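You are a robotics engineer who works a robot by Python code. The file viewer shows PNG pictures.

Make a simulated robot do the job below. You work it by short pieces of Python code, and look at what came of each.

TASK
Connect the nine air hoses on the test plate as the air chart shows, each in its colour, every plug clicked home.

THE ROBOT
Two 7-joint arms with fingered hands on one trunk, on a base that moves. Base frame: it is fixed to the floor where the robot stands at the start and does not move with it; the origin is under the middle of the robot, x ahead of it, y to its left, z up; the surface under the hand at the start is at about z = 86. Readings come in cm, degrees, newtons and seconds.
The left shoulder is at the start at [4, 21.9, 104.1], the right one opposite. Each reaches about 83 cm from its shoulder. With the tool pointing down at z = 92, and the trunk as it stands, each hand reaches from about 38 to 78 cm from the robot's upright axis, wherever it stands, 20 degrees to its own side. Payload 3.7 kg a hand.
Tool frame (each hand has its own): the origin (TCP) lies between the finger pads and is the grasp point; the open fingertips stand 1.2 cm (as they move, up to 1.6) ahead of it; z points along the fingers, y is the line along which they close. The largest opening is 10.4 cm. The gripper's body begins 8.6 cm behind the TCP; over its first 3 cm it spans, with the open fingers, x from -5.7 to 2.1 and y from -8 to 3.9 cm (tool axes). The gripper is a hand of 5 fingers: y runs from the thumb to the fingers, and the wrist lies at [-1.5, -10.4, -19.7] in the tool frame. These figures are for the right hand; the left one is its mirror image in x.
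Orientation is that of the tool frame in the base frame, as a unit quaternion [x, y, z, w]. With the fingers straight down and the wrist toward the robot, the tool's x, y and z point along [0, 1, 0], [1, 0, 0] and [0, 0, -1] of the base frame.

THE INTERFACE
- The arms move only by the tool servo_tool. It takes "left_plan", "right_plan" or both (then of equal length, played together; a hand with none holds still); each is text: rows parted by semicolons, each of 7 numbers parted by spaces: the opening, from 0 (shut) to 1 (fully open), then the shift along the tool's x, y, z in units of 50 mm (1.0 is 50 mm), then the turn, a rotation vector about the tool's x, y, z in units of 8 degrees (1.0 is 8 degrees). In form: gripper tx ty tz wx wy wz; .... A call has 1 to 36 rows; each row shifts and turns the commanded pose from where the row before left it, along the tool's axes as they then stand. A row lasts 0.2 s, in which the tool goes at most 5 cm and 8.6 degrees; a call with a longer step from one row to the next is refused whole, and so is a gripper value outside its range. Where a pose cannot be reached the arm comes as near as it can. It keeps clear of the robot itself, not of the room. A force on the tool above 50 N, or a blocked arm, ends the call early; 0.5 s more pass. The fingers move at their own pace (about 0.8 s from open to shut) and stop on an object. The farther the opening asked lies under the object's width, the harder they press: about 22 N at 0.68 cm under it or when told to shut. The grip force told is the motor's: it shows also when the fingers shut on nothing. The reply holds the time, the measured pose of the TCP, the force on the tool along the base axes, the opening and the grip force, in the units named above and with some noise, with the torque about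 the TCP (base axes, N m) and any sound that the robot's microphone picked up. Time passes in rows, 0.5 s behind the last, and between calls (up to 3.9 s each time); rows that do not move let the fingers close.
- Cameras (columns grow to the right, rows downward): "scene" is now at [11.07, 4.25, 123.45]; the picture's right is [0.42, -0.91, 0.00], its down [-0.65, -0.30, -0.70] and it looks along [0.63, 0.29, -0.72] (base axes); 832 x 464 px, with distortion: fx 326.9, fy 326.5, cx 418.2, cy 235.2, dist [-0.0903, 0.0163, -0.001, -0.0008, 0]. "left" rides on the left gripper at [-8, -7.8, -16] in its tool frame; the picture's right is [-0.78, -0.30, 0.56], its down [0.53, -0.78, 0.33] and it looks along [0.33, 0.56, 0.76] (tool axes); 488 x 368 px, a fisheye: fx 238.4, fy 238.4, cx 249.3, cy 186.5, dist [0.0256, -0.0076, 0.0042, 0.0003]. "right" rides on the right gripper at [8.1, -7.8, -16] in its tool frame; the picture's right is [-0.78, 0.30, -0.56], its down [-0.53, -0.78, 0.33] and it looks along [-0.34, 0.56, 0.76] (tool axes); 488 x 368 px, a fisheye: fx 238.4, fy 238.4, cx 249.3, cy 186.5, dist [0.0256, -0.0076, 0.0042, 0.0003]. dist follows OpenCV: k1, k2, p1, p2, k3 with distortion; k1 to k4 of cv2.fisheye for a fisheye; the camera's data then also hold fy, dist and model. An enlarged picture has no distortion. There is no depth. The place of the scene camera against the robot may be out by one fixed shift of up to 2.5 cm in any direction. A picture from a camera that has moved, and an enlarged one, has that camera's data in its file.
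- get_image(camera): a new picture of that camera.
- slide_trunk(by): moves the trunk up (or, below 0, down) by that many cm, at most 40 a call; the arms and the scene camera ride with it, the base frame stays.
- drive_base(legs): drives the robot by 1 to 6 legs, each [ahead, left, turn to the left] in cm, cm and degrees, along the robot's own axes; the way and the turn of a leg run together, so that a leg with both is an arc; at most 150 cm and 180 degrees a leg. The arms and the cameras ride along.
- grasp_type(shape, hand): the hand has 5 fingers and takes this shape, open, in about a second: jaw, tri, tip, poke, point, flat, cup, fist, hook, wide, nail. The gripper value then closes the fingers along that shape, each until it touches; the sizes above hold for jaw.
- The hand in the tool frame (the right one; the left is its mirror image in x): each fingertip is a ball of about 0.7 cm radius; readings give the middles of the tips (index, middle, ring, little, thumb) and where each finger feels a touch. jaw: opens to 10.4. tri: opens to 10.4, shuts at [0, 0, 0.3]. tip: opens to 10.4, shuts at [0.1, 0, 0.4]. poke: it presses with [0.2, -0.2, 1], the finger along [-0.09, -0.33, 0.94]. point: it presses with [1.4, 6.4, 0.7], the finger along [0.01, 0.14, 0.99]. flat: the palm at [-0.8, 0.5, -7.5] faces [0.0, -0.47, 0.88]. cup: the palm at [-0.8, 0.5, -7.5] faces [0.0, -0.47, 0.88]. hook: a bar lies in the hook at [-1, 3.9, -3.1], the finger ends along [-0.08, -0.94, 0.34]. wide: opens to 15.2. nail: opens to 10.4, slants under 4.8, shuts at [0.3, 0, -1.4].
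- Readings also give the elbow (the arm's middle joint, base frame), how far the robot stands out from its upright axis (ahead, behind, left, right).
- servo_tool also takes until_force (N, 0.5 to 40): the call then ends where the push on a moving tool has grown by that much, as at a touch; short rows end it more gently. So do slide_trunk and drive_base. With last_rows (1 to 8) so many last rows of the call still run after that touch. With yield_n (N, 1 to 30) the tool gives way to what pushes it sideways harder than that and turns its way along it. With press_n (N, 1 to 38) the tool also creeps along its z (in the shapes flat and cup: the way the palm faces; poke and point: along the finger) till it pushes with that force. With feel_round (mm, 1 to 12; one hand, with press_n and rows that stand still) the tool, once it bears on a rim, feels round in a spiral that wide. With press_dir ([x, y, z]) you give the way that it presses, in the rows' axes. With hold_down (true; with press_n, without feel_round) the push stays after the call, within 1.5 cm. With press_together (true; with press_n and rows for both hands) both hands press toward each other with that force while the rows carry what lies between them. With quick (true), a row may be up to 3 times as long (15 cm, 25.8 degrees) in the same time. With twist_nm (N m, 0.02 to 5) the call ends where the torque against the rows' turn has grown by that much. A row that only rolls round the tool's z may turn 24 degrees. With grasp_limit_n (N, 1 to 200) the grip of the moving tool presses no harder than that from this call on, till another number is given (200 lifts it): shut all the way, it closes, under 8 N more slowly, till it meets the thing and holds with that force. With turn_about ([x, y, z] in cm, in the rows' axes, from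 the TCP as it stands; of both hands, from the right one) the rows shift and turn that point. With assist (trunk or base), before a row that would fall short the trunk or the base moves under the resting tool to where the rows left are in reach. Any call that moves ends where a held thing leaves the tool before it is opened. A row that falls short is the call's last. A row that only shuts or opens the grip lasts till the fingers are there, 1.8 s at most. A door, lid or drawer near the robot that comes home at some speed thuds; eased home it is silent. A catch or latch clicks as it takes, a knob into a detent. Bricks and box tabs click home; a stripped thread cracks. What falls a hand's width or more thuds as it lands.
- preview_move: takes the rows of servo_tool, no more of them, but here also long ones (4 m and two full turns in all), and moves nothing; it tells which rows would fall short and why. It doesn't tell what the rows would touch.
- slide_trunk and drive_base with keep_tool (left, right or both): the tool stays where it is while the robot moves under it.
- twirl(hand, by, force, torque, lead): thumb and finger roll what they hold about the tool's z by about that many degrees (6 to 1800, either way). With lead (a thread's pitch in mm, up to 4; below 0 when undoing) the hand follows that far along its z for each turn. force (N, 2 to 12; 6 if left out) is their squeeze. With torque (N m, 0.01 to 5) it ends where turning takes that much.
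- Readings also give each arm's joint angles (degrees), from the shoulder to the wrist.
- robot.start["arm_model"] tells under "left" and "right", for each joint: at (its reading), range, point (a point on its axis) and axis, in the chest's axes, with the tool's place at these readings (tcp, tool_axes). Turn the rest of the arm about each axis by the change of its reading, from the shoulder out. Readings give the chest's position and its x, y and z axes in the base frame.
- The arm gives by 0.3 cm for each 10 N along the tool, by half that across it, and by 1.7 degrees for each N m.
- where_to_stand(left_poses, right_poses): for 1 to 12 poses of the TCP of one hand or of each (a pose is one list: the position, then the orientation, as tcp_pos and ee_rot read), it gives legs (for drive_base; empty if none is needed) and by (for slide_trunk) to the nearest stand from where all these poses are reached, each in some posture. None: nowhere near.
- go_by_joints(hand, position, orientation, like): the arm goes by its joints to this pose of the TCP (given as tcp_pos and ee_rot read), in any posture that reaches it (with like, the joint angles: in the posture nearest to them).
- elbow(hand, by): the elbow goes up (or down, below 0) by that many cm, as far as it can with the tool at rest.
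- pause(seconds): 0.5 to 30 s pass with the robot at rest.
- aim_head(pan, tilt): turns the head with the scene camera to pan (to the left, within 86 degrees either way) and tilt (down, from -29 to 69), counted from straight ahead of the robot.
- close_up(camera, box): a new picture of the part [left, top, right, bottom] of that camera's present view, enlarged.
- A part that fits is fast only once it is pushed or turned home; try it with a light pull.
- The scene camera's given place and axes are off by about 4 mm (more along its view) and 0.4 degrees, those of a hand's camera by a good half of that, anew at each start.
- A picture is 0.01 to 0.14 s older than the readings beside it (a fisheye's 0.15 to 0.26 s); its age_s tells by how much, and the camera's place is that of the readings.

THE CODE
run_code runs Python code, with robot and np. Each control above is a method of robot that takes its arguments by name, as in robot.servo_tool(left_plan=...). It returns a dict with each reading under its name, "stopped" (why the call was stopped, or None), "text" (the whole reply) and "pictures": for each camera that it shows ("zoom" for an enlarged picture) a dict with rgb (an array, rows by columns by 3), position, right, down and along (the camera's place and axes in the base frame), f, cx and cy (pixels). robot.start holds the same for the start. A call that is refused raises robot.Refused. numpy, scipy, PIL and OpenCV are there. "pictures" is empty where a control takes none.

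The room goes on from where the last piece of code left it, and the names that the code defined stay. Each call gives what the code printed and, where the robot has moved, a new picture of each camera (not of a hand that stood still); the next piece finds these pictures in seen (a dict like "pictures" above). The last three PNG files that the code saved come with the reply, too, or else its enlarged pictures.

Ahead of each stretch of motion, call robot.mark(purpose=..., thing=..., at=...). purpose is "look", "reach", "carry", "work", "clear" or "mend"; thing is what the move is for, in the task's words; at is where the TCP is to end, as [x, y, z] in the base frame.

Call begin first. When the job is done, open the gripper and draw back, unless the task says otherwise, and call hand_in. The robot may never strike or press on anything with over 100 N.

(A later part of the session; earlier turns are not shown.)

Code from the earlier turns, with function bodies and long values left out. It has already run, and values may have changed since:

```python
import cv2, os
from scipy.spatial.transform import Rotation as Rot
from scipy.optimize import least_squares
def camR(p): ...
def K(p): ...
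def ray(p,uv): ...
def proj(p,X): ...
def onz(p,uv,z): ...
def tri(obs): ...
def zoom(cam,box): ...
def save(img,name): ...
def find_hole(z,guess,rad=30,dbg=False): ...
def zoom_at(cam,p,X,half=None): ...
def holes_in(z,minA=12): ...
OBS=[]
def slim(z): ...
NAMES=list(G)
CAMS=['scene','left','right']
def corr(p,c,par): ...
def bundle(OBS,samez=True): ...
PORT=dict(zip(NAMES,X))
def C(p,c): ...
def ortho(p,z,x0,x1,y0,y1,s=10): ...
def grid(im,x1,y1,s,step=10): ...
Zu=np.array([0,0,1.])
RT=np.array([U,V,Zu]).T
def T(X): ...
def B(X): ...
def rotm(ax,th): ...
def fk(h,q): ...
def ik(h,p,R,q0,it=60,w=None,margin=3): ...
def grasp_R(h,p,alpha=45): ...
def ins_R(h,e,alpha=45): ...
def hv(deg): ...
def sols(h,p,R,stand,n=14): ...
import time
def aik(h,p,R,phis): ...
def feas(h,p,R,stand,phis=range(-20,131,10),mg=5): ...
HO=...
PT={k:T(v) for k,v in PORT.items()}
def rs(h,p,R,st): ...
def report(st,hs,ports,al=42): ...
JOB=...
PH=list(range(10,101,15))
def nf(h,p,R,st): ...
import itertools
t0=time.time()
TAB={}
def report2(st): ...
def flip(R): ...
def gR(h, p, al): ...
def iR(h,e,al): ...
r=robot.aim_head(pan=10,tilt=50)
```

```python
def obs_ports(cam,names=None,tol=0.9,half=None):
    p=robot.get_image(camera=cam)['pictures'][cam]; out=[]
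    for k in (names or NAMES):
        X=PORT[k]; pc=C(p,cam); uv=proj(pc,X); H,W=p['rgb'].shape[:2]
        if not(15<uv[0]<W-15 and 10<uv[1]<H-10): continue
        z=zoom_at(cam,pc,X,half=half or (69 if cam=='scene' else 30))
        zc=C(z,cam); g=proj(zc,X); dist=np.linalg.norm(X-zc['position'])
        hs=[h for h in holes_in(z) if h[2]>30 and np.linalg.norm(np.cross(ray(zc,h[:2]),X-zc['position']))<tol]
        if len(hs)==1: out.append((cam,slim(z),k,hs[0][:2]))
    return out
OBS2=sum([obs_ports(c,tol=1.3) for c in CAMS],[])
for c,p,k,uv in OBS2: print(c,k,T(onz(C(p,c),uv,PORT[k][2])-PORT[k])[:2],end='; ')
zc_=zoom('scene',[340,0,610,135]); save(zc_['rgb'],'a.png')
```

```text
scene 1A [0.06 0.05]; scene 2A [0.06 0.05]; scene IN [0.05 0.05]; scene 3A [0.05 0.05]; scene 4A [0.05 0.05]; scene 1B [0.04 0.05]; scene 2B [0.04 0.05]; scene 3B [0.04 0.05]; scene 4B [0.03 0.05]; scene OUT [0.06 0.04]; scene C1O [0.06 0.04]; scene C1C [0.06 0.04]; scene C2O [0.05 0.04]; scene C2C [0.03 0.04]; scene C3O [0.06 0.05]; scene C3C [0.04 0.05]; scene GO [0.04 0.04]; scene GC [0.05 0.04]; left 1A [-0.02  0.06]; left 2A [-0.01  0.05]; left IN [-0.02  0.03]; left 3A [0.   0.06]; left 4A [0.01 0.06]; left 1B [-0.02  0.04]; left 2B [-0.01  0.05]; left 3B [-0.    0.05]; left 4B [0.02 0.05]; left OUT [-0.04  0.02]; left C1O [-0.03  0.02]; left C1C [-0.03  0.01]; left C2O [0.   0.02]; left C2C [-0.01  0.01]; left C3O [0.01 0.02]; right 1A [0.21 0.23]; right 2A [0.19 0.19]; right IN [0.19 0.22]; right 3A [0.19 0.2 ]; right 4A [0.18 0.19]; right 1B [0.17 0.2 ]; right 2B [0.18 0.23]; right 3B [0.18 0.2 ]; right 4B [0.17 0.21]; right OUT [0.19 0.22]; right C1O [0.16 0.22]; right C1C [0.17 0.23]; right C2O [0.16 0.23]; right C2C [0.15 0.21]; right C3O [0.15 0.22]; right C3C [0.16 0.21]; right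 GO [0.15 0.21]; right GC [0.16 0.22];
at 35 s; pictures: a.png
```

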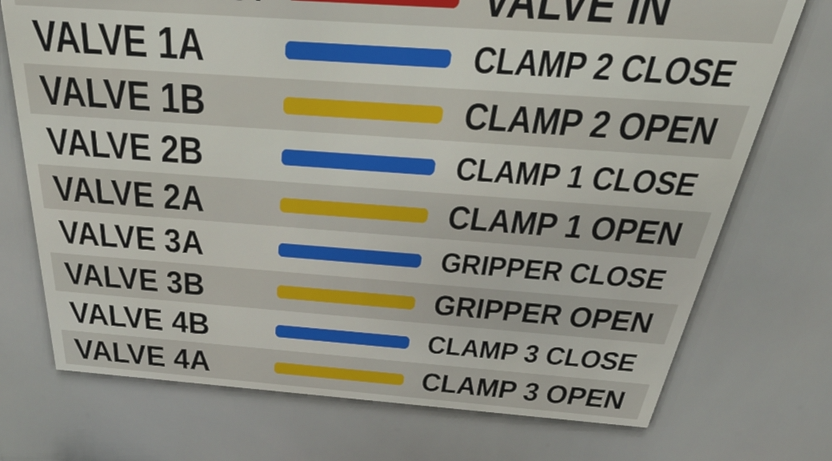

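```python
G=dict(PORT); s=bundle(OBS+OBS2); print(s.cost,np.abs(s.fun).max()); print(s.x[:18].reshape(3,6))
CP=dict(zip(CAMS,s.x[:18].reshape(3,6))); PORT=dict(zip(NAMES,s.x[18:-1].reshape(-1,3))); PT={k:T(v) for k,v in PORT.items()}
print({k:PT[k].round(2).tolist() for k in ('2A','C1O','GC')})
def cmask(rgb,col):
    im=rgb.astype(float); r,g,b=im[...,0],im[...,1],im[...,2]
    if col=='y': return (r>b*2+15)&(g>0.66*r)&(g<1.0*r)&(r>60)
    if col=='b': return (b>r*1.9+10)&(b>g*1.2)
    return (r>g*2.0+8)&(r>b*2.0+8)
def ring(c,a,up,s,rad,n=6,roll=0):
    e1=up-a*(up@a);e1/=np.linalg.norm(e1);e2=np.cross(a,e1);t=np.arange(n)*2*np.pi/n+roll
    return c+a*s+rad*(np.cos(t)[:,None]*e1+np.sin(t)[:,None]*e2)
def parts(c,a,up,roll=0):
    """c: centre of the plug's front face, a: pin direction"""
    return dict(col=np.r_[ring(c,a,up,-0.78,.8,6,roll),ring(c,a,up,-2.6,.8,6,roll)],met=np.r_[ring(c,a,up,0,.8,6,roll),ring(c,a,up,-0.78,.8,6,roll)],
        cone=np.r_[ring(c,a,up,-2.6,.42,12),ring(c,a,up,-3.38,.28,12)],pin=np.r_[ring(c,a,up,0,.24,12),ring(c,a,up,0.85,.24,12),ring(c,a,up,1.0,.1,12)])
def poly(z,P): return cv2.convexHull((proj(z,P)*16).astype(np.int32))
def render(z,c,a,up,roll=0):
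    pp=parts(c,a,up,roll);im=np.zeros(z['rgb'].shape[:2],np.uint8)
    front=(z['position']-(c-0.78*a))@a>0
    for k in (('cone','col','met') if front else ('met','col','cone')):
        cv2.fillConvexPoly(im,poly(z,pp[k]),0 if k=='met' else 255,cv2.LINE_AA,4)
    return im.astype(np.float32)/255
def draw(z,c,a,up=np.array([0,0,1.]),roll=0,img=None):
    im=(z['rgb'] if img is None else img).copy()
    for k,P in parts(c,a,up,roll).items(): cv2.polylines(im,[poly(z,P)],True,(255,0,255),1,cv2.LINE_AA,4)
    return im
from scipy.optimize import minimize
ZP=86.8
def fit_plug(zs_,col,c0,yaw0,free_z=False):
    """c0 body centre guess (table frame), yaw0 deg of the pin (table frame)"""
    ms=[cv2.GaussianBlur(cmask(z['rgb'],col).astype(np.float32),(0,0),1.2) for z in zs_]
    def geo(x):
        a=B(hv(x[2]*20)); zc=ZP
        if free_z: zc=ZP+x[4]; a=a*np.cos(x[5]*.35)+Zu*np.sin(x[5]*.35)
        return B([x[0],x[1],zc])+1.3*a,a
    def cost(x):
        c,a=geo(x);t=0
        for z,m in zip(zs_,ms):
            im=render(z,c,a,Zu,x[3]*.5);sc=(z['f']/np.linalg.norm(c-z['position']))**2
            t+=(im*(1-2*m)).sum()/sc
        return t+0.02*x[3]**2
    # start from the centroid of the thick part
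    z=zs_[0];pxcm=z['f']/np.linalg.norm(B([*c0[:2],ZP])-z['position']);dt=cv2.distanceTransform((ms[0]>.5).astype(np.uint8),cv2.DIST_L2,5)
    ys,xs=np.nonzero(dt>0.45*pxcm)
    if len(xs):
        P=T(np.atleast_2d(onz(z,np.c_[xs,ys],ZP)));d=np.linalg.norm(P[:,:2]-c0[:2],axis=1);P=P[np.linalg.norm(P-P[np.argmin(d)],axis=1)<1.6]
        c0=P.mean(0)[:2]+0.35*hv(yaw0)[:2]
    x0=np.r_[c0[0],c0[1],yaw0/20,0,[0,0] if free_z else []]
    for _ in range(2):
        o=minimize(cost,x0,method='Nelder-Mead',options=dict(initial_simplex=np.r_[[x0],x0+0.25*np.eye(len(x0))],xatol=4e-3,fatol=1e-3,maxfev=350));x0=o.x
    c,a=geo(o.x)
    return dict(mid=T(c-1.3*a),yaw=o.x[2]*20,c=c,a=a,roll=o.x[3]*.5,cost=o.fun)
def look(cam,Xt,half=None):
    p=C(robot.get_image(camera=cam)['pictures'][cam],cam)
    return C(zoom_at(cam,p,B(Xt),half=half or (60 if cam=='scene' else 30)),cam)
def crop(z,im,X,cm=4,size=300):
    uv=proj(z,X);h=cm*z['f']/np.linalg.norm(X-z['position']);s_=size/(2*h)
    M=np.array([[s_,0,size/2-s_*uv[0]],[0,s_,size/2-s_*uv[1]]]);return cv2.warpAffine(im,M,(size,size),flags=cv2.INTER_CUBIC)
tiles=[];PL={}
for k,col in (('L1','y'),('L2','b'),('L3','y'),('L4','b')):
    for j,yaw in ((0,90),(1,-90)):
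        z=look('scene',[*HO[k][j],ZP]);f=fit_plug([z],col,np.array(HO[k][j]),yaw);PL[k,j]=f
        print(k,j,f['mid'],round(f['yaw'],1),round(f['roll'],2),round(f['cost'],2));tiles.append(crop(z,draw(z,f['c'],f['a'],roll=f['roll']),f['c']-1.3*f['a']))
save(np.vstack([np.hstack(tiles[0::2]),np.hstack(tiles[1::2])]),'a.png')
```

```text
37.417917566931706 2.823598418928028
[[-0.24 -0.16 -1.36  0.55  0.17  0.11]
 [ 0.06  0.23 -0.03  0.18 -0.13 -0.18]
 [-0.03  0.04 -0.39 -0.15 -0.3  -0.  ]]
{'2A': [75.96, 15.29, 91.67], 'C1O': [56.31, 43.35, 91.7], 'GC': [56.33, -8.88, 91.67]}
L1 0 [44.59 68.29 86.8 ] 91.0 0.25 -4.98
L1 1 [45.47 22.52 86.8 ] -89.0 0.36 -3.2
L2 0 [39.42 67.71 86.8 ] 91.2 0.06 -5.75
L2 1 [40.51 21.95 86.8 ] -88.5 0.28 -3.38
L3 0 [35.75 53.83 86.8 ] 89.7 -0.19 -4.75
L3 1 [35.88  8.07 86.8 ] -89.3 0.25 -4.27
L4 0 [31.06 65.71 86.8 ] 89.5 -0.1 -6.63
L4 1 [31.08 19.98 86.8 ] -89.8 0.16 -3.91
at 46 s; pictures: a.png
```

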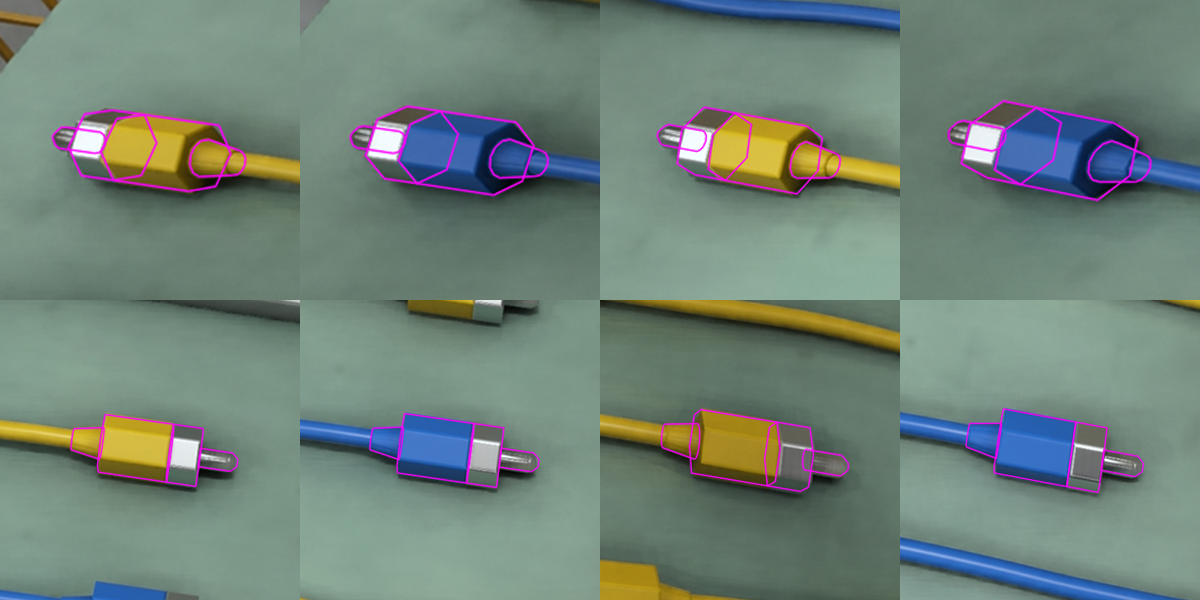

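```python
from scipy.interpolate import PchipInterpolator, CubicSpline
from scipy.spatial.transform import Slerp, RotationSpline
LAST=r; GRIP={'left':1.0,'right':1.0}
def pose(h,r=None):
    r=r or LAST
    return T(r[h+'_tcp_pos']),RT.T@Rot.from_quat(r[h+'_ee_rot']).as_matrix()
def ang(Ra,Rb): return np.degrees(Rot.from_matrix(Ra.T@Rb).magnitude())
def sample(start,wps,v=4.0,w=7.5,n=None,ease=2.0):
    """start,wps: (p,R,g) in the table frame -> list of poses, one per row"""
    W=[start]+list(wps);P=np.array([x[0] for x in W],float);Rs=Rot.from_matrix([x[1] for x in W]);Gs=np.array([x[2] for x in W],float)
    seg=[max(np.linalg.norm(P[i+1]-P[i])/v,ang(W[i][1],W[i+1][1])/w,0.2) for i in range(len(W)-1)]
    s=np.r_[0,np.cumsum(seg)];fp=PchipInterpolator(s,P) if len(W)>2 else (lambda t:P[0]+np.outer(t/s[-1],P[1]-P[0]));fr=Slerp(s,Rs)
    ss=np.linspace(0,s[-1],400);pp=fp(ss);rr=fr(ss)
    eff=np.maximum(np.linalg.norm(np.diff(pp,axis=0),axis=1)/v,np.degrees((rr[:-1].inv()*rr[1:]).magnitude())/w)+1e-6
    cum=np.r_[0,np.cumsum(eff)]
    N=n or max(1,int(np.ceil(cum[-1]+min(ease,cum[-1]))))
    k=np.arange(N)+0.5;sp=np.minimum(1,np.minimum(k,N-k)/max(ease,1e-3));t=np.interp(np.cumsum(sp)/sp.sum()*cum[-1],cum,ss);t[-1]=s[-1]
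    t=np.clip(t,0,s[-1])
    return list(zip(fp(t),fr(t).as_matrix(),np.interp(t,s,Gs)))
def rows(start,poses):
    p,R=start[:2];o=[]
    for q,Q,g in poses:
        o.append('%.4f '%np.clip(g,0,1)+' '.join('%.4f'%x for x in np.r_[R.T@(q-p)/5,np.degrees(Rot.from_matrix(R.T@Q).as_rotvec())/8]));p,R=q,Q
    return o
def brief(h,r=None):
    r=r or LAST;p,R=pose(h,r)
    print(f"t={r['time_s']} {h} p={p} F={T(r[h+'_force'])} tq={T(r[h+'_ft_torque'])} w={r[h+'_grip_width']} gf={r[h+'_gripper_force']} q={np.round(r[h+'_joint angles'])} el={T(r[h+'_elbow']).round()} stop={r['stopped']}")
    ex=[l for l in r['text'].split('\n') if not l.startswith(('time_s','left_tcp','left_ee','left_force','left_ft','left_grip','left_shape','left_fingertips','left_joint','left_elbow','right_tcp','right_ee','right_force','right_ft','right_grip','right_shape','right_fingertips','right_joint','right_elbow','trunk travel','robot x','stands out','chest','head pan'))]
    if ex: print('   ',ex)
def servo(h,rw,**kw):
    global LAST
    for i in range(0,len(rw),36):
        LAST=robot.servo_tool(**{h+'_plan':'; '.join(rw[i:i+36])},**kw)
        GRIP[h]=float(rw[i:i+36][-1].split()[0])
        if LAST['stopped']: break
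    return LAST
def move(h,wps,v=4.0,w=7.5,preview=False,quiet=False,ease=2.0,**kw):
    st=(*pose(h),GRIP[h]);ps=sample(st,wps,v,w,ease=ease);rw=rows(st,ps)
    if preview:
        print(len(rw),'rows:',robot.preview_move(**{h+'_plan':'; '.join(rw[:36])})['text']);return ps
    servo(h,rw,**kw)
    if not quiet:
        brief(h);p,R=pose(h);print('    err',wps[-1][0]-p,round(ang(R,wps[-1][1]),2))
    return LAST
PIN=np.array([0,0,0.3]);GS=1.45
def tcp_for(pinch,R): return np.array(pinch,float)-R@PIN
def simq(h,ps,every=3):
    q=np.array(LAST[h+'_joint angles']);c=T(LAST['chest position']);Rc=RT.T@np.array(LAST['chest axes']).T
    for i,(p,R,g) in enumerate(ps):
        q,ok=ik(h,Rc.T@(p-c),Rc.T@R,q,margin=1)
        if i%every==0 or not ok or i==len(ps)-1: print(i,ok,q.round(),(Rc@fk(h,q)[2][3]+c).round())
f=PL['L1',0];AL=42
Rg=gR('left',hv(f['yaw']),AL);pg=tcp_for(f['mid']-hv(f['yaw'])*(GS-1.3),Rg)
ps=move('left',[(pg+[0,-3,7],Rg,0.31)],preview=True);simq('left',ps)
```

```text
13 rows: every row is in reach
left fingertips at the last pose, as now bent (base frame): [[35.0, 74.3, 94.0], [29.8, 70.0, 98.0], [29.3, 70.3, 99.7], [29.0, 70.6, 101.0], [23.6, 71.6, 94.0]]
0 True [ 119.   54.  -70.  103.   88. -105.   47.] [ 23.  64. 130.]
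3 True [ 112.   64.  -76.  116.   77. -101.   43.] [ 20.  68. 126.]
6 True [102.  73. -85. 126.  59. -95.  40.] [ 16.  70. 122.]
9 True [ 90.  78. -97. 128.  34. -87.  41.] [ 14.  70. 120.]
12 True [  81.   77. -105.  123.   17.  -83.   46.] [ 14.  70. 118.]
at 48 s; pictures: scene
```

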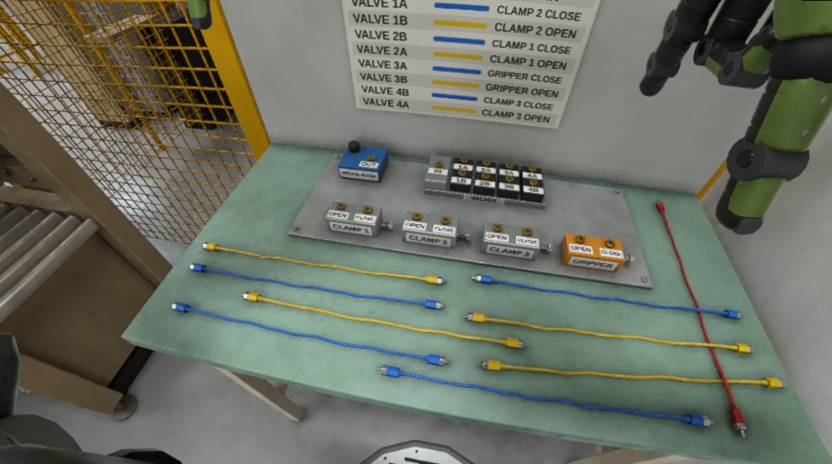

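```python
print('conveyor foot',T(onz(C(seen['scene'],'scene'),[(122,407),(130,242)],0)))
robot.mark(purpose='reach',thing='yellow hose, outer plug',at=B(pg).round(1).tolist())
move('left',[(pg+[0,-1.5,5],Rg,0.31)])
print(LAST['left_fingertips'])
zA=look('left',f['mid'],half=45);zB=look('scene',f['mid']+[-3,-8,8],half=110)
save(draw(zA,f['c'],f['a']),'a.png');save(zB['rgb'],'b.png')
```

```text
conveyor foot [[ 15.7  141.89   0.  ]
 [ 92.08 203.66   0.  ]]
t=52.2 left p=[44.47 66.48 92.32] F=[ 0.12  0.08 -0.2 ] tq=[ 0.01 -0.03  0.01] w=3.12 gf=0.1 q=[  79.   78. -105.  120.   14.  -80.   47.] el=[ 13.  70. 118.] stop=None
    ["left joints allow a turn about the tool's z of: [230.0, -50.0]"]
    err [ 0.13 -0.06 -0.32] 0.31
[[-0.04, 2.34, 0.41], [0.86, -0.43, -4.73], [2.49, -0.64, -5.48], [3.67, -0.72, -6.23], [0.04, -2.35, 0.35]]
at 52 s; pictures: scene, left, a.png, b.png
```

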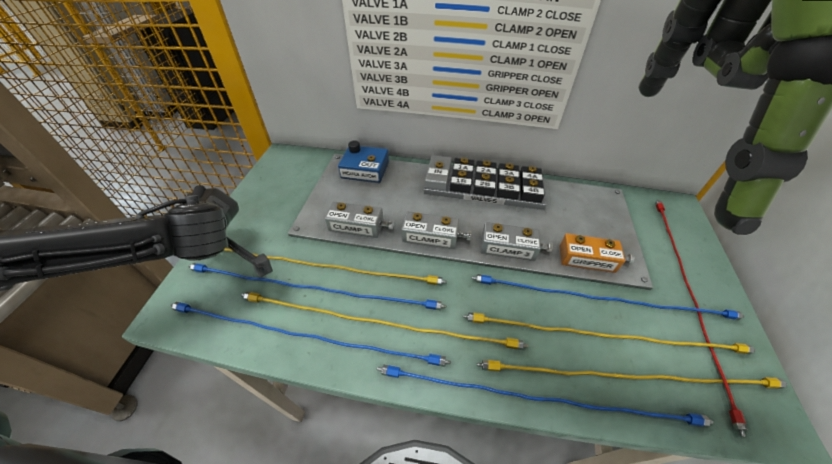

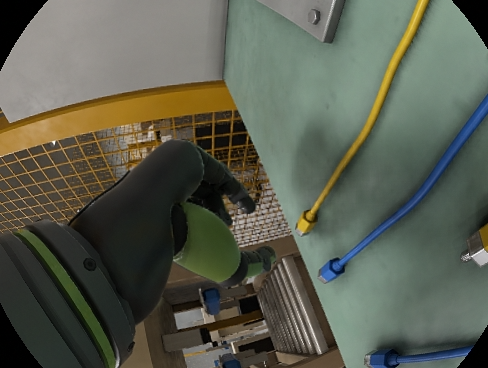

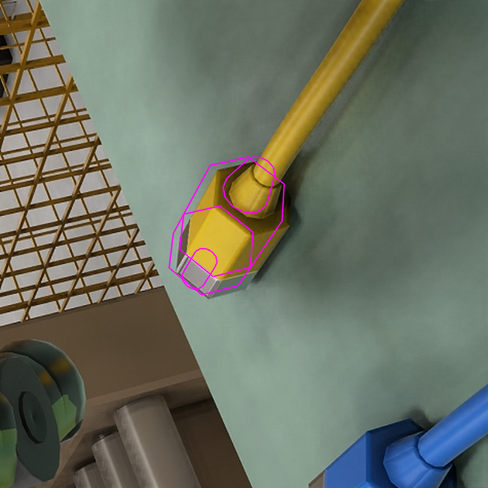

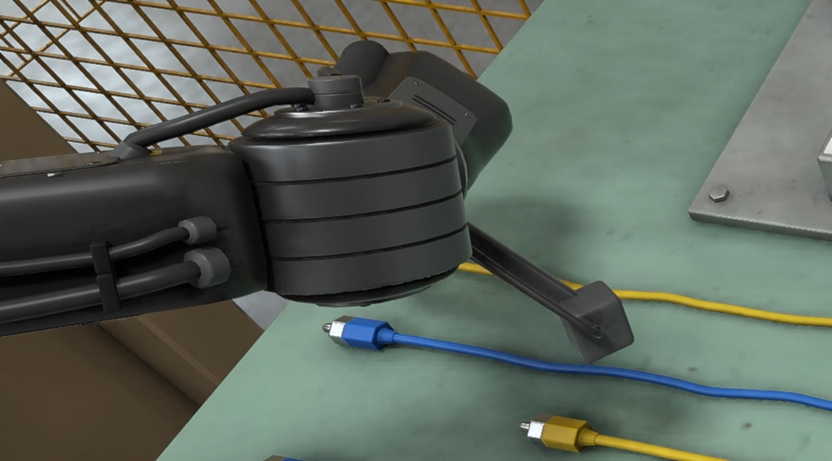

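```python
f2=fit_plug([zA],'y',f['mid'],f['yaw']);print(f2['mid'],f2['yaw'],f2['roll'])
sp=T(zB['position']);lp=T(zA['position']);print(sp,lp)
def cross2(p1,x1,p2,x2):
    A=np.zeros((3,3));b=np.zeros(3)
    for p,x in((p1,x1),(p2,x2)):
        d=(x-p)/np.linalg.norm(x-p);M=np.eye(3)-np.outer(d,d);A+=M;b+=M@p
    X=np.linalg.solve(A,b);d=(x1-p1)/np.linalg.norm(x1-p1);return X,np.linalg.norm(np.cross(X-p1,d))
print(cross2(sp,f['mid'],lp,f2['mid']))
tiles=[crop(zA,draw(zA,f2['c'],f2['a'],roll=f2['roll']),f2['c']-1.3*f2['a'],2.5,400)]
for k,col in(('L2','b'),('L3','y')):
    g=PL[k,0];z=look('left',g['mid'],half=45);g2=fit_plug([z],col,g['mid'],g['yaw']);print(k,g2['mid'],g2['yaw'],cross2(sp,g['mid'],lp,g2['mid']))
    tiles.append(crop(z,draw(z,g2['c'],g2['a'],roll=g2['roll']),g2['c']-1.3*g2['a'],2.5,400))
save(np.hstack(tiles),'a.png')
```

```text
[44.43 68.15 86.8 ] 90.82580343430888 0.15723698938832104
[ 13.17  19.61 137.31] [36.73 49.22 97.02]
(array([44.58, 68.37, 86.7 ]), np.float64(0.061273181524873994))
L2 [39.32 67.53 86.8 ] 88.91930553089136 (array([39.39, 67.72, 86.74]), np.float64(0.05990191393526116))
L3 [35.6  53.72 86.8 ] 91.34089176016911 (array([35.63, 53.61, 87.09]), np.float64(0.01886585397068805))
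at 52 s; pictures: a.png
```

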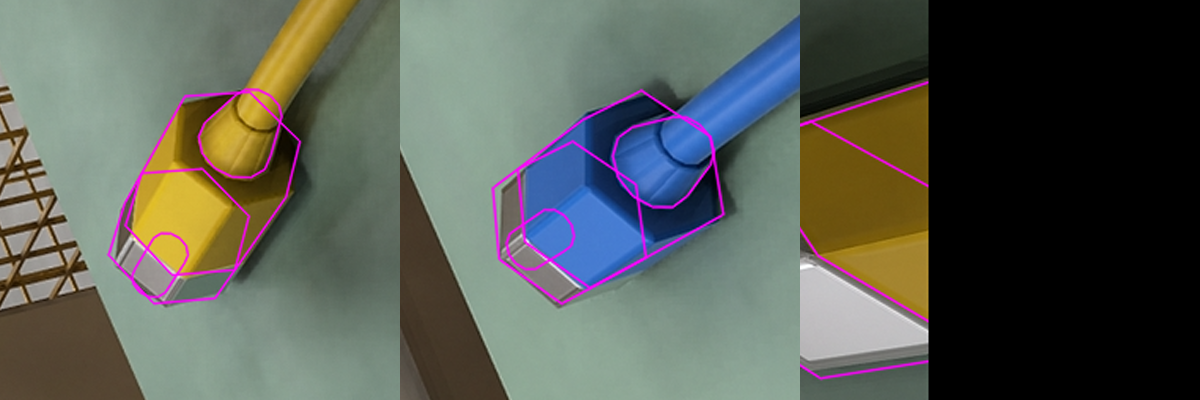

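```python
PIN=np.array([0,0,0.38]);ZP=86.75
mid=np.array([44.57,68.33,86.8])
pg=tcp_for(mid-hv(91)*(GS-1.3),Rg)
move('left',[(pg+[0,0,1.2],Rg,0.31),(pg,Rg,0.31)],v=2.0,until_force=3)
print(LAST['left_fingertips'])
zA=look('left',mid,half=45);save(draw(zA,B(mid+1.3*hv(91)),B(hv(91))),'a.png')
```

```text
t=55.3 left p=[44.66 67.66 86.99] F=[ 0.61 -0.03  1.9 ] tq=[ 0.02  0.04 -0.03] w=3.13 gf=0.0 q=[  72.   75. -107.  114.    8.  -75.   54.] el=[ 15.  70. 116.] stop=stopped in row 5 (left hand): the force on the tool changed by as much as was asked; the commanded pose now lies on the row's line, as far along as the tool got
    ['left_touch: [-, -, -, -, [-0.32, -2.69, 1.16]]', "left joints allow a turn about the tool's z of: [230.0, -60.0]", "stopped in row 5 (left hand): the force on the tool changed by as much as was asked; the commanded pose now lies on the row's line, as far along as the tool got"]
    err [-0.08  0.24  0.06] 0.36
[[-0.04, 2.34, 0.41], [0.86, -0.43, -4.73], [2.49, -0.64, -5.48], [3.67, -0.72, -6.23], [0.04, -2.35, 0.35]]
at 55 s; pictures: scene, left, a.png
```

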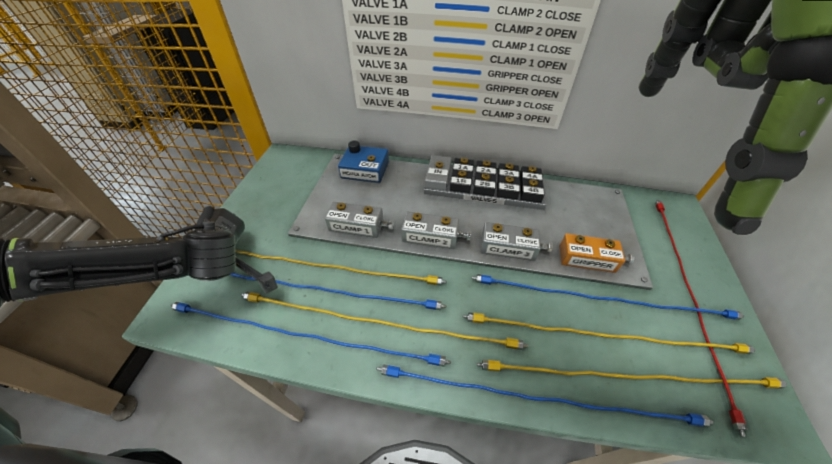

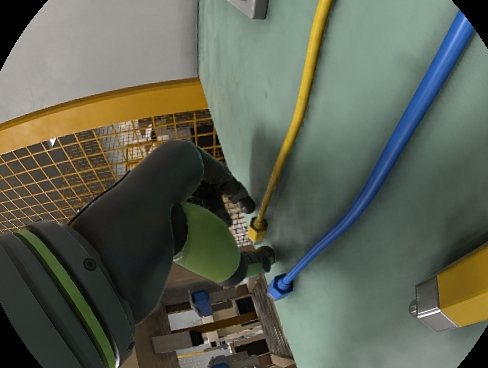

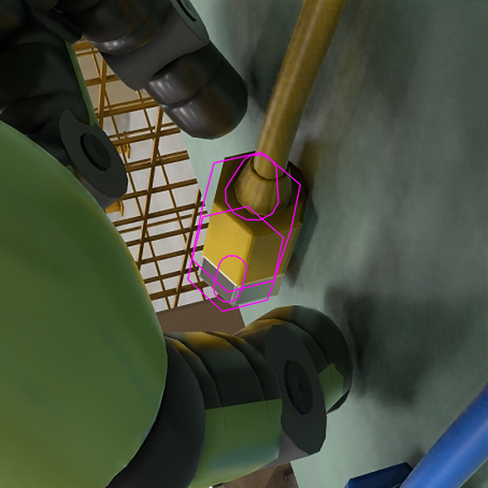

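```python
p,R=pose('left')
move('left',[(p+[-0.08,0.15,0.1],Rg,0.31)],quiet=True) if 0 else None
rw=rows((p,R),[(p+[-0.08,0.15,0.1],R,0.25),(p+[-0.08,0.15,0.1],R,0.0),(p+[-0.08,0.15,0.1],R,0.0)])
servo('left',rw);brief('left');print(LAST['left_fingertips'])
zA=look('left',mid,half=45);save(draw(zA,B(mid+1.3*hv(91)),B(hv(91))),'a.png')
```

```text
t=57.1 left p=[44.52 67.81 87.15] F=[ 0.   -0.92  3.5 ] tq=[ 0.04 -0.02 -0.01] w=1.59 gf=14.9 q=[  72.   75. -107.  114.    8.  -75.   53.] el=[ 15.  70. 116.] stop=None
    ['left_mean force: [0.02, -0.31, 1.43]', 'left_touch: [[-0.16, 0.8, 0.41], -, -, -, [-0.21, -0.8, 0.41]]', 'right_mean force: [0.26, -0.03, -0.06]', "left joints allow a turn about the tool's z of: [230.0, -60.0]"]
[[-0.16, 1.21, 0.36], [0.9, -0.22, -5.96], [2.53, -0.47, -6.56], [3.69, -0.58, -6.95], [-0.02, -1.29, 0.21]]
at 57 s; pictures: scene, left, a.png
```

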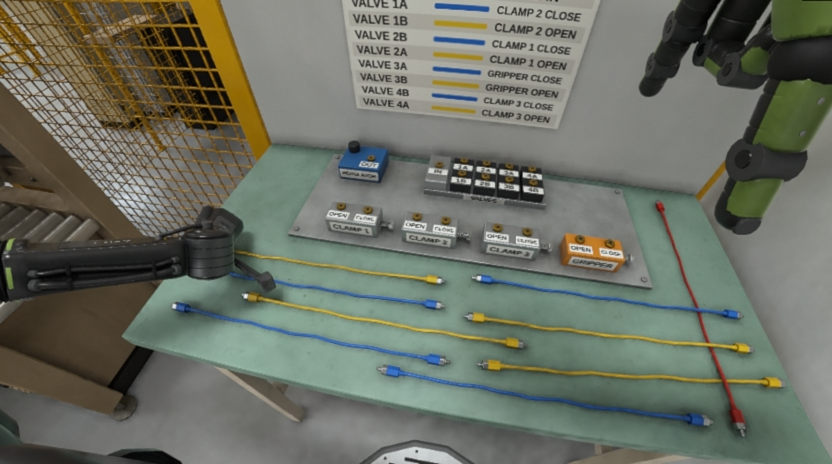

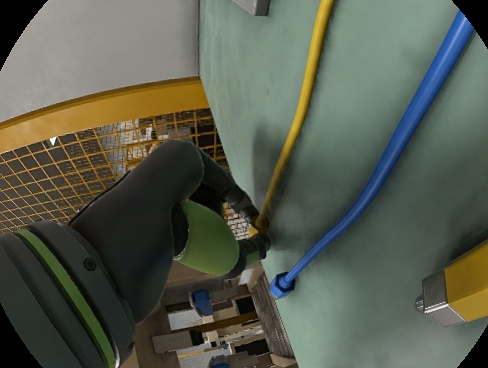

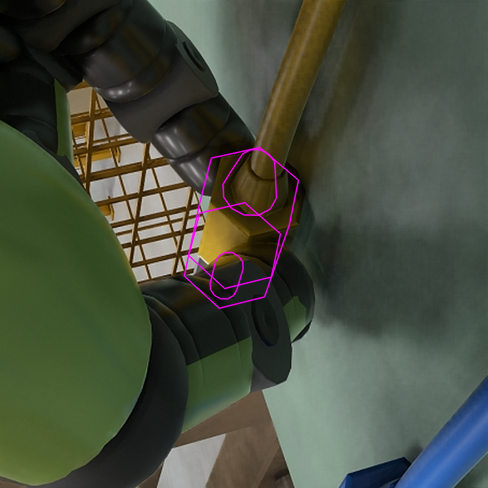

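```python
def slerp(Ra,Rb,t): return Slerp([0,1],Rot.from_matrix([Ra,Rb]))(t).as_matrix()
p,R=pose('left');Ri=iR('left',hv(-65),AL)
robot.mark(purpose='carry',thing='yellow hose plug to valve 2A',at=B(PT['2A']+[0,0,1.8]).round(1).tolist())
wps=[(p+[0,-0.5,4],R,0),(np.array([47,55,104.]),slerp(R,Ri,0.35),0),(np.array([56,34,108.]),slerp(R,Ri,0.85),0)]
ps=move('left',wps+[(PT['2A']+[0,0,8],Ri,0)],preview=True);simq('left',ps)
move('left',wps)
```

```text
22 rows: every row is in reach
left fingertips at the last pose, as now bent (base frame): [[72.1, 32.0, 99.5], [68.0, 35.0, 103.4], [66.8, 36.1, 102.8], [66.0, 37.0, 102.4], [70.0, 30.6, 99.5]]
0 True [  73.   76. -107.  115.    9.  -75.   52.] [ 14.  70. 117.]
3 True [ 85.  81. -97. 124.  30. -79.  45.] [ 12.  71. 119.]
6 True [ 93.  75. -88. 126.  50. -84.  55.] [ 16.  70. 121.]
9 True [ 93.  66. -83. 122.  58. -80.  74.] [ 20.  68. 121.]
12 True [ 89.  55. -79. 116.  55. -71.  94.] [ 25.  65. 120.]
15 True [ 85.  38. -80. 101.  48. -66. 102.] [ 32.  58. 118.]
18 True [ 81.  21. -81.  75.  44. -54. 102.] [ 36.  49. 116.]
21 True [ 79.   6. -81.  49.  47. -42.  94.] [ 37.  42. 114.]
t=58.2 left p=[44.59 67.52 90.32] F=[0.48 0.3  0.8 ] tq=[0.04 0.02 0.02] w=0.02 gf=16.7 q=[  73.   78. -103.  118.   12.  -77.   48.] el=[ 14.  70. 117.] stop=stopped in row 4 (left hand): the held thing left the tool; the commanded pose is now the measured one
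    ["left joints allow a turn about the tool's z of: [230.0, -50.0]", 'stopped in row 4 (left hand): the held thing left the tool; the commanded pose is now the measured one']
    err [ 11.41 -33.52  17.68] 78.15
at 58 s; pictures: scene, left
```

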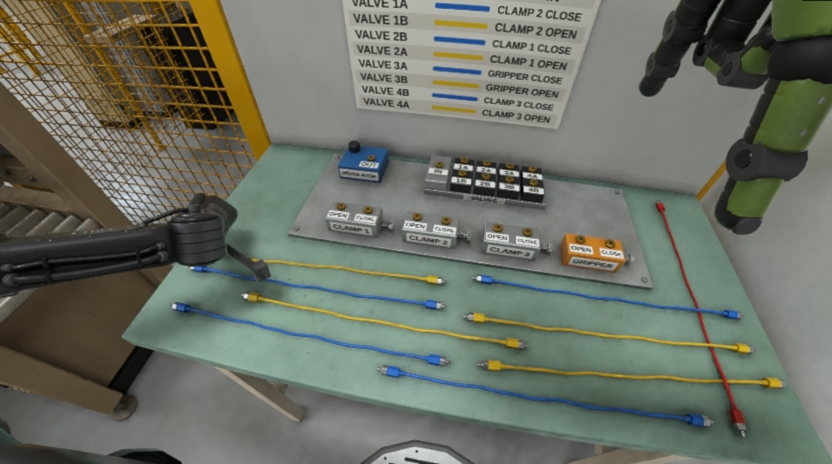

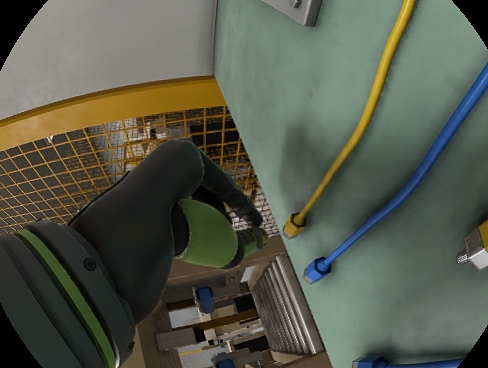

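```python
print(LAST['left_fingertips'])
p,R=pose('left')
zA=look('left',p+R@PIN,half=40);save(zA['rgb'],'a.png')
zB=look('left',mid,half=35);f3=fit_plug([zB],'y',mid,91);print(f3['mid'],f3['yaw'],f3['roll']);save(np.hstack([zB['rgb'],draw(zB,f3['c'],f3['a'],roll=f3['roll'])]),'b.png')
z=zoom('scene',[580,0,832,245]);save(z['rgb'],'c.png')
```

```text
[[-0.14, 0.66, 0.46], [0.86, -0.35, -4.7], [2.53, -0.71, -5.49], [3.63, -0.77, -6.15], [0.01, -0.59, 0.29]]
[43.86 67.63 86.75] 86.12539715991487 0.3311540984344202
at 58 s; pictures: a.png, b.png, c.png
```

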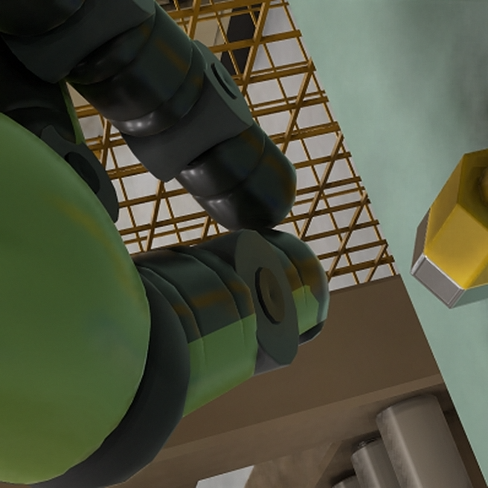

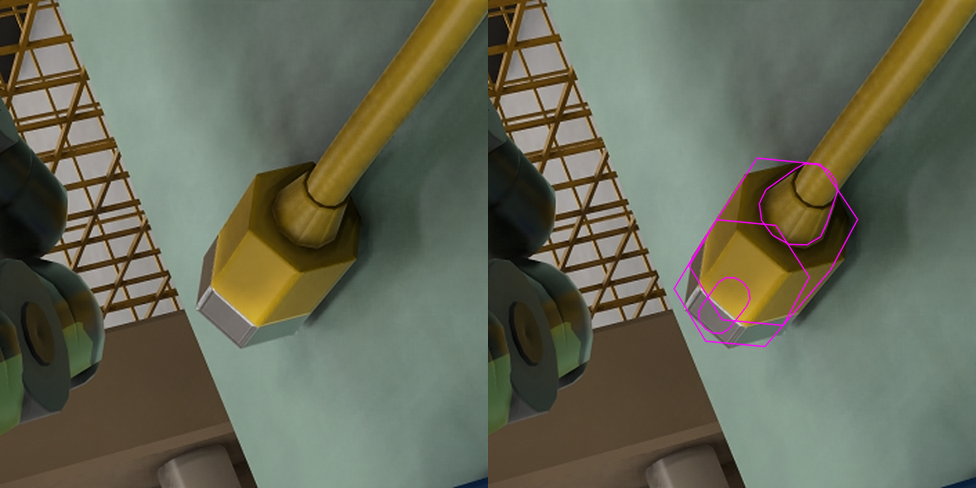

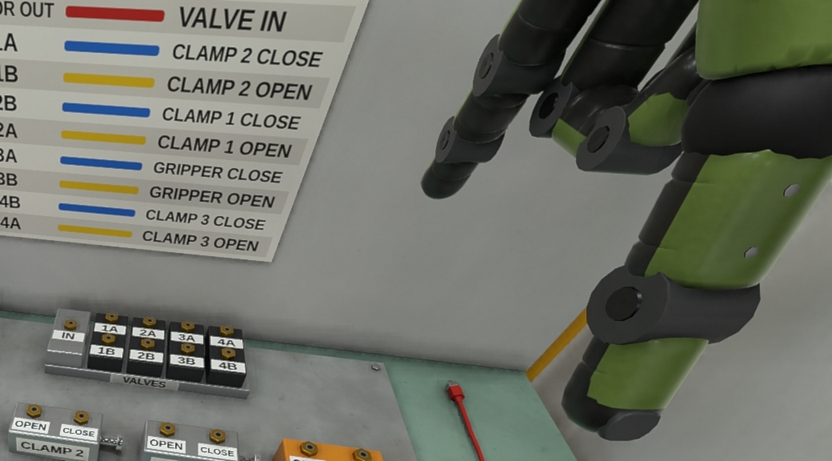

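```python
pts2={(0,-2.6):(260,174),(1,-2.6):(246,234),(2,-2.6):(300,273),(3,-2.6):(357,258),(5,-2.6):(314,162),(0,-.78):(221,232),(1,-.78):(211,287),(2,-.78):(258,326),(3,-.78):(311,314),(1,0):(196,307),(2,0):(242,348),(0,0):(203,258)}
def res(x,sg):
    a=B(hv(x[3]))*np.cos(x[4])+Zu*np.sin(x[4]);c=B(x[:3])+1.3*a
    return np.concatenate([proj(zB,ring(c,a,Zu,s_,x[6],6,x[5])[(sg*i)%6])-uv for (i,s_),uv in pts2.items()]+[[(x[6]-0.8)*300]])
for sg in(1,-1):
    best=min((least_squares(res,[*f3['mid'],86,0,r0_,0.8],args=(sg,)) for r0_ in np.arange(6)*np.pi/3),key=lambda o:o.cost)
    print(sg,best.cost,best.x,np.degrees(best.x[5])%60)
tiles=[]
for k,j in (('L1',1),('L2',1),('L3',1),('L4',1),('R1',0),('R2',0),('R3',0),('R4',0)):
    z=look('scene',[*HO[k][j],ZP]);tiles.append(crop(z,z['rgb'],B([*HO[k][j],ZP]),2.8))
save(np.vstack([np.hstack(tiles[:4]),np.hstack(tiles[4:])]),'a.png')
```

```text
1 143.60485859448863 [ 44.08  68.23  86.38 222.35   0.76  -0.73   0.8 ] 18.44034057080747
-1 26.260121414135693 [44.14 68.44 86.34 86.38  0.    1.04  0.8 ] 59.60204520856864
at 58 s; pictures: a.png
```

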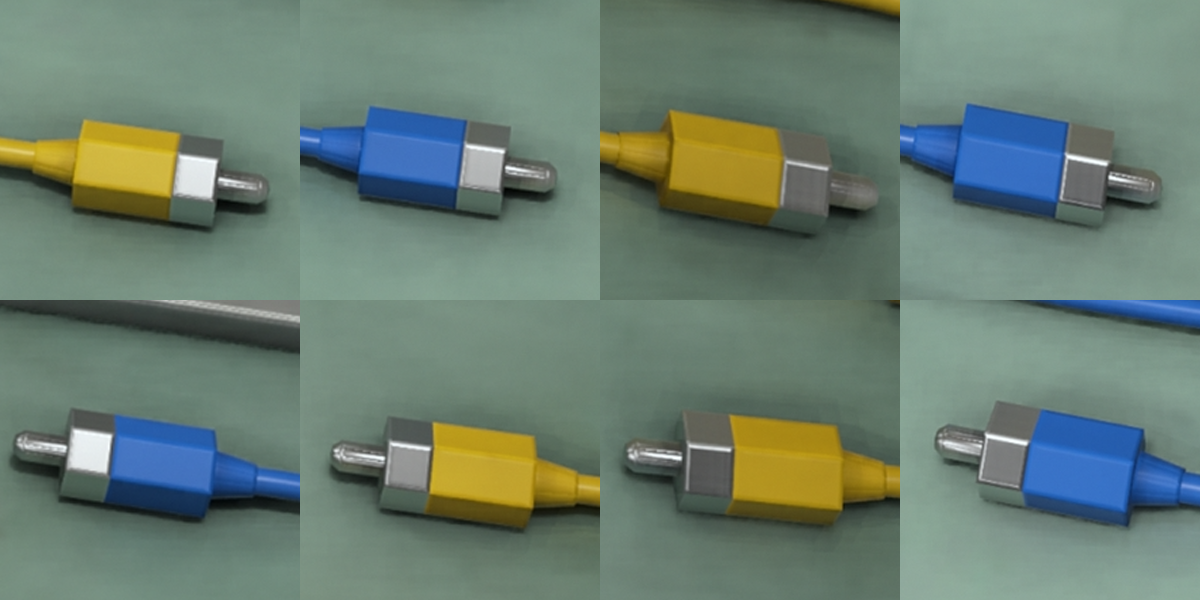

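```python
robot.mark(purpose='mend',thing='yellow hose, outer plug',at=B([43.9,67.6,87]).round(1).tolist())
LAST=robot.grasp_type(shape='nail',hand='left');GRIP['left']=1.0;print(LAST['left_fingertips'],LAST['left_grip_width'])
mid=np.array([43.9,67.7,86.8]);yaw=86.4
Rg=gR('left',hv(yaw),AL)
st=(*pose('left'),0.27);GRIP['left']=0.27
move('left',[(mid+[0,0,2.6],Rg,0.27)])
print(LAST['left_fingertips'])
p,R=pose('left')
zA=look('left',p+[0,0,-0.5],half=50);save(zA['rgb'],'a.png')
```

```text
[[0.02, 5.47, 0.32], [0.97, -0.36, -4.78], [2.5, -0.73, -5.64], [3.63, -0.77, -6.15], [0.06, -5.36, 0.24]] 9.29
t=60.9 left p=[43.96 67.67 89.18] F=[-0.15  0.24  0.1 ] tq=[-0.04 -0.02  0.01] w=2.84 gf=0.0 q=[  72.   80. -104.  119.    8.  -72.   48.] el=[ 12.  71. 117.] stop=None
    ["left joints allow a turn about the tool's z of: [230.0, -60.0]"]
    err [-0.06  0.03  0.22] 0.41
[[-0.29, 1.98, -1.31], [0.97, -0.36, -4.78], [2.44, -0.61, -5.51], [3.63, -0.77, -6.15], [-0.2, -2.25, -1.47]]
at 61 s; pictures: scene, left, a.png
```

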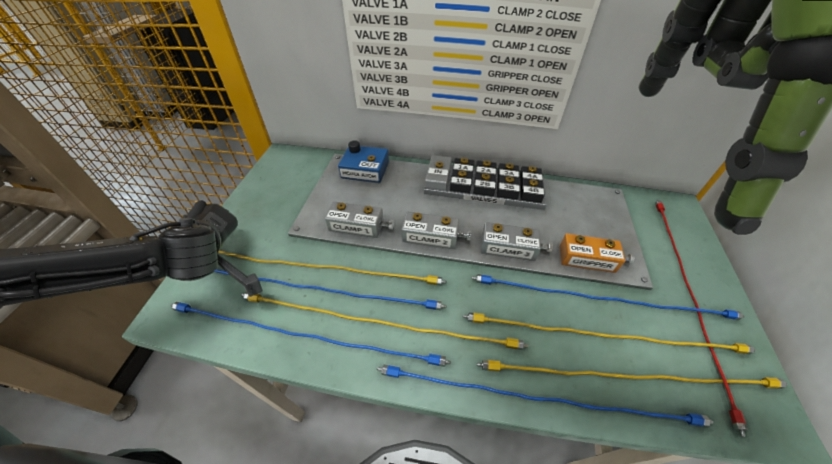

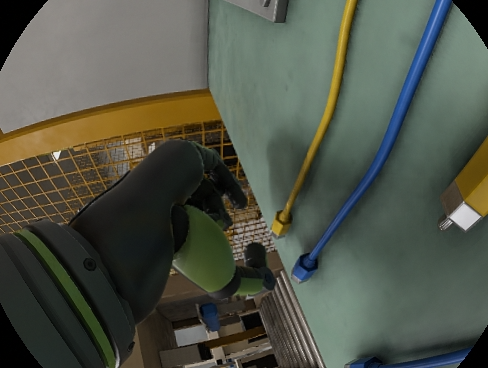

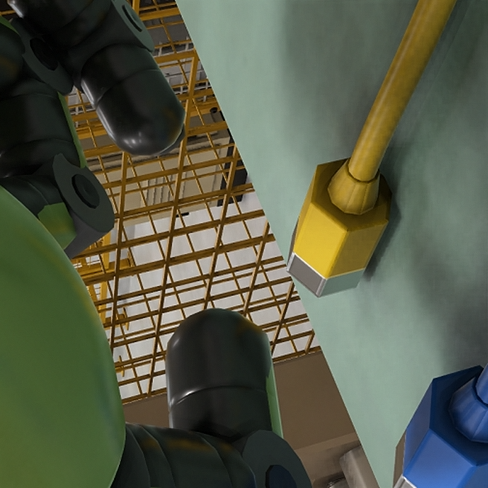

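```python
PINL=np.array([-0.25,-0.13,-1.4])
tgt=mid-hv(yaw)*0.05+[0,0,-0.3]-Rg@PINL
move('left',[(tgt+[0,0,1.6],Rg,0.27),(tgt,Rg,0.27)],v=2.0,until_force=2.5)
p,R=pose('left');ft=np.array(LAST['left_fingertips']);print((p+ft@R.T))
zA=look('left',mid,half=50);save(zA['rgb'],'a.png')
```

```text
t=63.0 left p=[43.97 69.   86.9 ] F=[0.32 0.54 1.1 ] tq=[-0.02  0.02  0.04] w=2.78 gf=0.1 q=[  68.   79. -105.  114.    4.  -68.   51.] el=[ 12.  71. 117.] stop=stopped in row 4 (left hand): the force on the tool changed by as much as was asked; the commanded pose now lies on the row's line, as far along as the tool got
    ['left_touch: [-, -, -, -, [-0.67, -4.19, -1.45]]', "left joints allow a turn about the tool's z of: [230.0, -70.0]", "stopped in row 4 (left hand): the force on the tool changed by as much as was asked; the commanded pose now lies on the row's line, as far along as the tool got"]
    err [ 0.13 -0.15 -1.15] 0.31
[[46.01 67.61 87.59]
 [43.44 66.14 90.68]
 [43.12 66.69 92.37]
 [43.04 66.88 93.7 ]
 [41.65 67.91 87.72]]
at 63 s; pictures: scene, left, a.png
```

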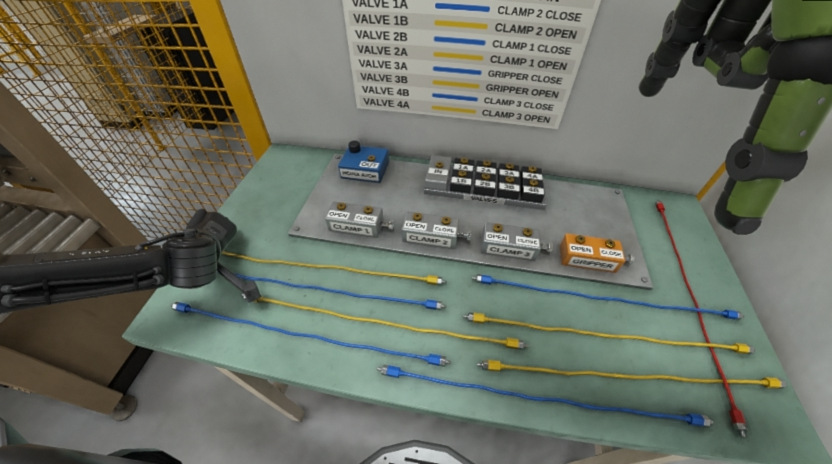

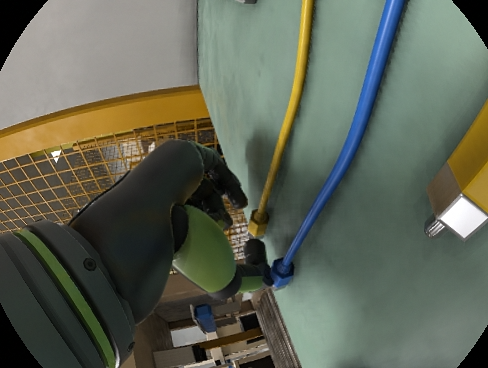

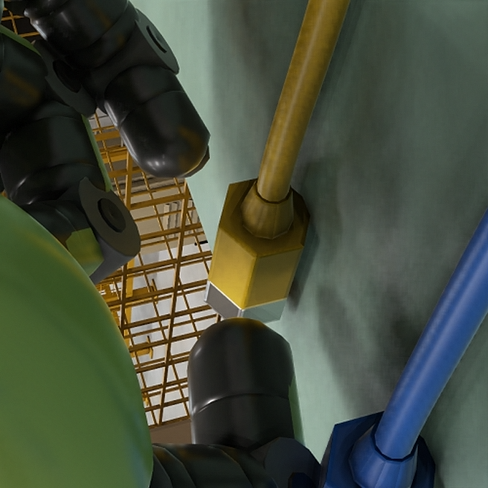

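```python
p,R=pose('left')
pg=tcp_for(mid,Rg)
move('left',[(pg+[0,0.3,3.2],Rg,0.27)],quiet=True)
LAST=robot.grasp_type(shape='tip',hand='left');GRIP['left']=0.25
zA=look('left',mid,half=35);f3=fit_plug([zA],'y',mid,yaw);print(f3['mid'],f3['yaw'])
move('left',[(pg+[0,0,2.2],Rg,0.25)],quiet=True,ease=4) if 0 else None
p,R=pose('left')
servo('left',rows((p,R),[(p,R,0.25)]))
move('left',[(pg+[0,0,1.0],Rg,0.25),(pg+[0,0,-0.4],Rg,0.25)],v=1.5,until_force=2.5)
p,R=pose('left');ft=np.array(LAST['left_fingertips']);print((p+ft@R.T)[[0,4]])
zA=look('left',mid,half=40);save(zA['rgb'],'a.png')
```

```text
[44.04 68.28 86.75] 87.0929998094596
t=68.6 left p=[44.07 67.62 87.02] F=[-0.15  0.24  0.6 ] tq=[-0.05  0.02  0.01] w=2.77 gf=0.1 q=[  67.   78. -103.  116.    5.  -71.   51.] el=[ 13.  71. 116.] stop=stopped in row 5 (left hand): the force on the tool changed by as much as was asked; the commanded pose now lies on the row's line, as far along as the tool got
    ['left_touch: [-, -, -, -, [-0.26, -2.46, 1.19]]', "left joints allow a turn about the tool's z of: [230.0, -60.0]", "stopped in row 5 (left hand): the force on the tool changed by as much as was asked; the commanded pose now lies on the row's line, as far along as the tool got"]
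    err [-0.19 -0.21 -0.37] 0.2
[[46.09 67.84 86.75]
 [41.98 67.96 86.83]]
at 69 s; pictures: scene, left, a.png
```

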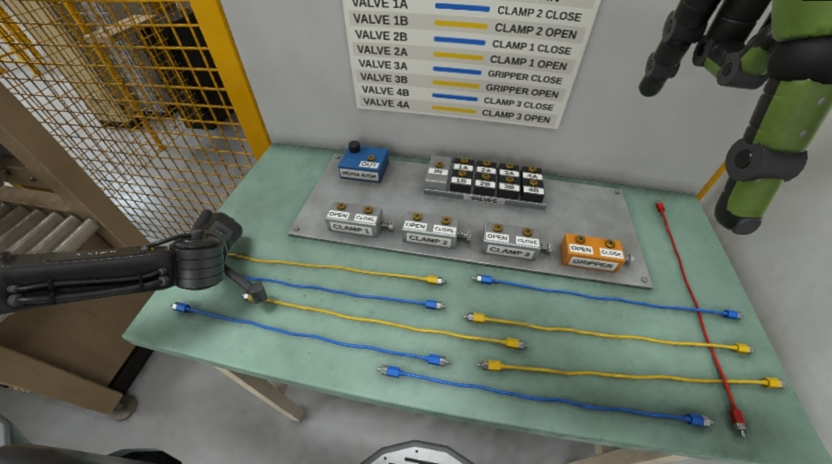

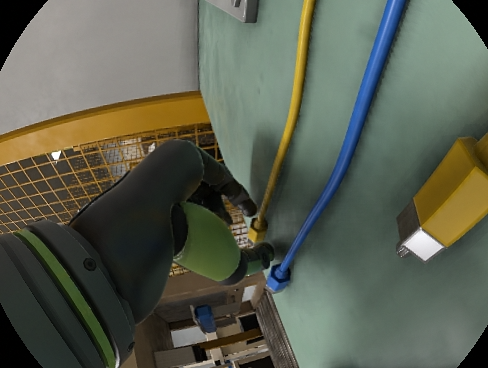

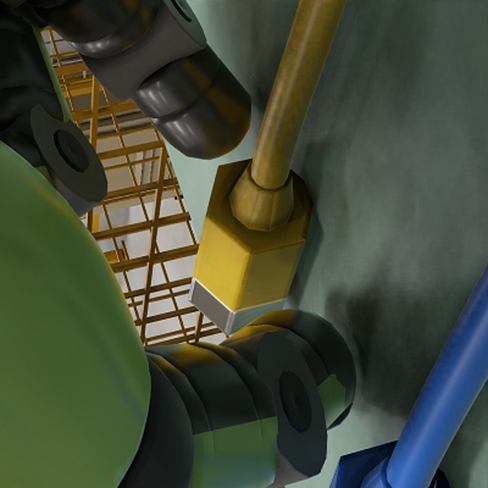

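```python
p,R=pose('left');q=p+[0,0.3,0]
servo('left',rows((p,R),[(q,R,0.25),(q,R,0.0),(q,R,0.0),(q,R,0.0)]),grasp_limit_n=5);brief('left');print(LAST['left_fingertips'])
p,R=pose('left');ft=np.array(LAST['left_fingertips']);print((p+ft@R.T)[[0,4]])
zA=look('left',mid,half=40);save(zA['rgb'],'a.png')
```

```text
t=70.5 left p=[44.01 67.76 87.21] F=[0.26 0.25 1.6 ] tq=[-0.02  0.02 -0.01] w=1.15 gf=5.0 q=[  67.   79. -103.  116.    5.  -70.   51.] el=[ 13.  70. 116.] stop=None
    ['left_mean force: [-0.3, 0.11, 0.82]', 'left_touch: [[-0.21, 0.64, 0.46], -, -, -, [-0.17, -1.01, 0.48]]', 'right_mean force: [0.02, 0.15, 0.06]', "left joints allow a turn about the tool's z of: [230.0, -60.0]"]
[[-0.17, 1.07, 0.44], [0.75, -0.39, -5.35], [2.44, -0.69, -6.27], [3.67, -0.75, -6.77], [0.01, -1.51, 0.31]]
[[45.09 67.9  86.79]
 [42.52 68.09 87.01]]
at 70 s; pictures: scene, left, a.png
```

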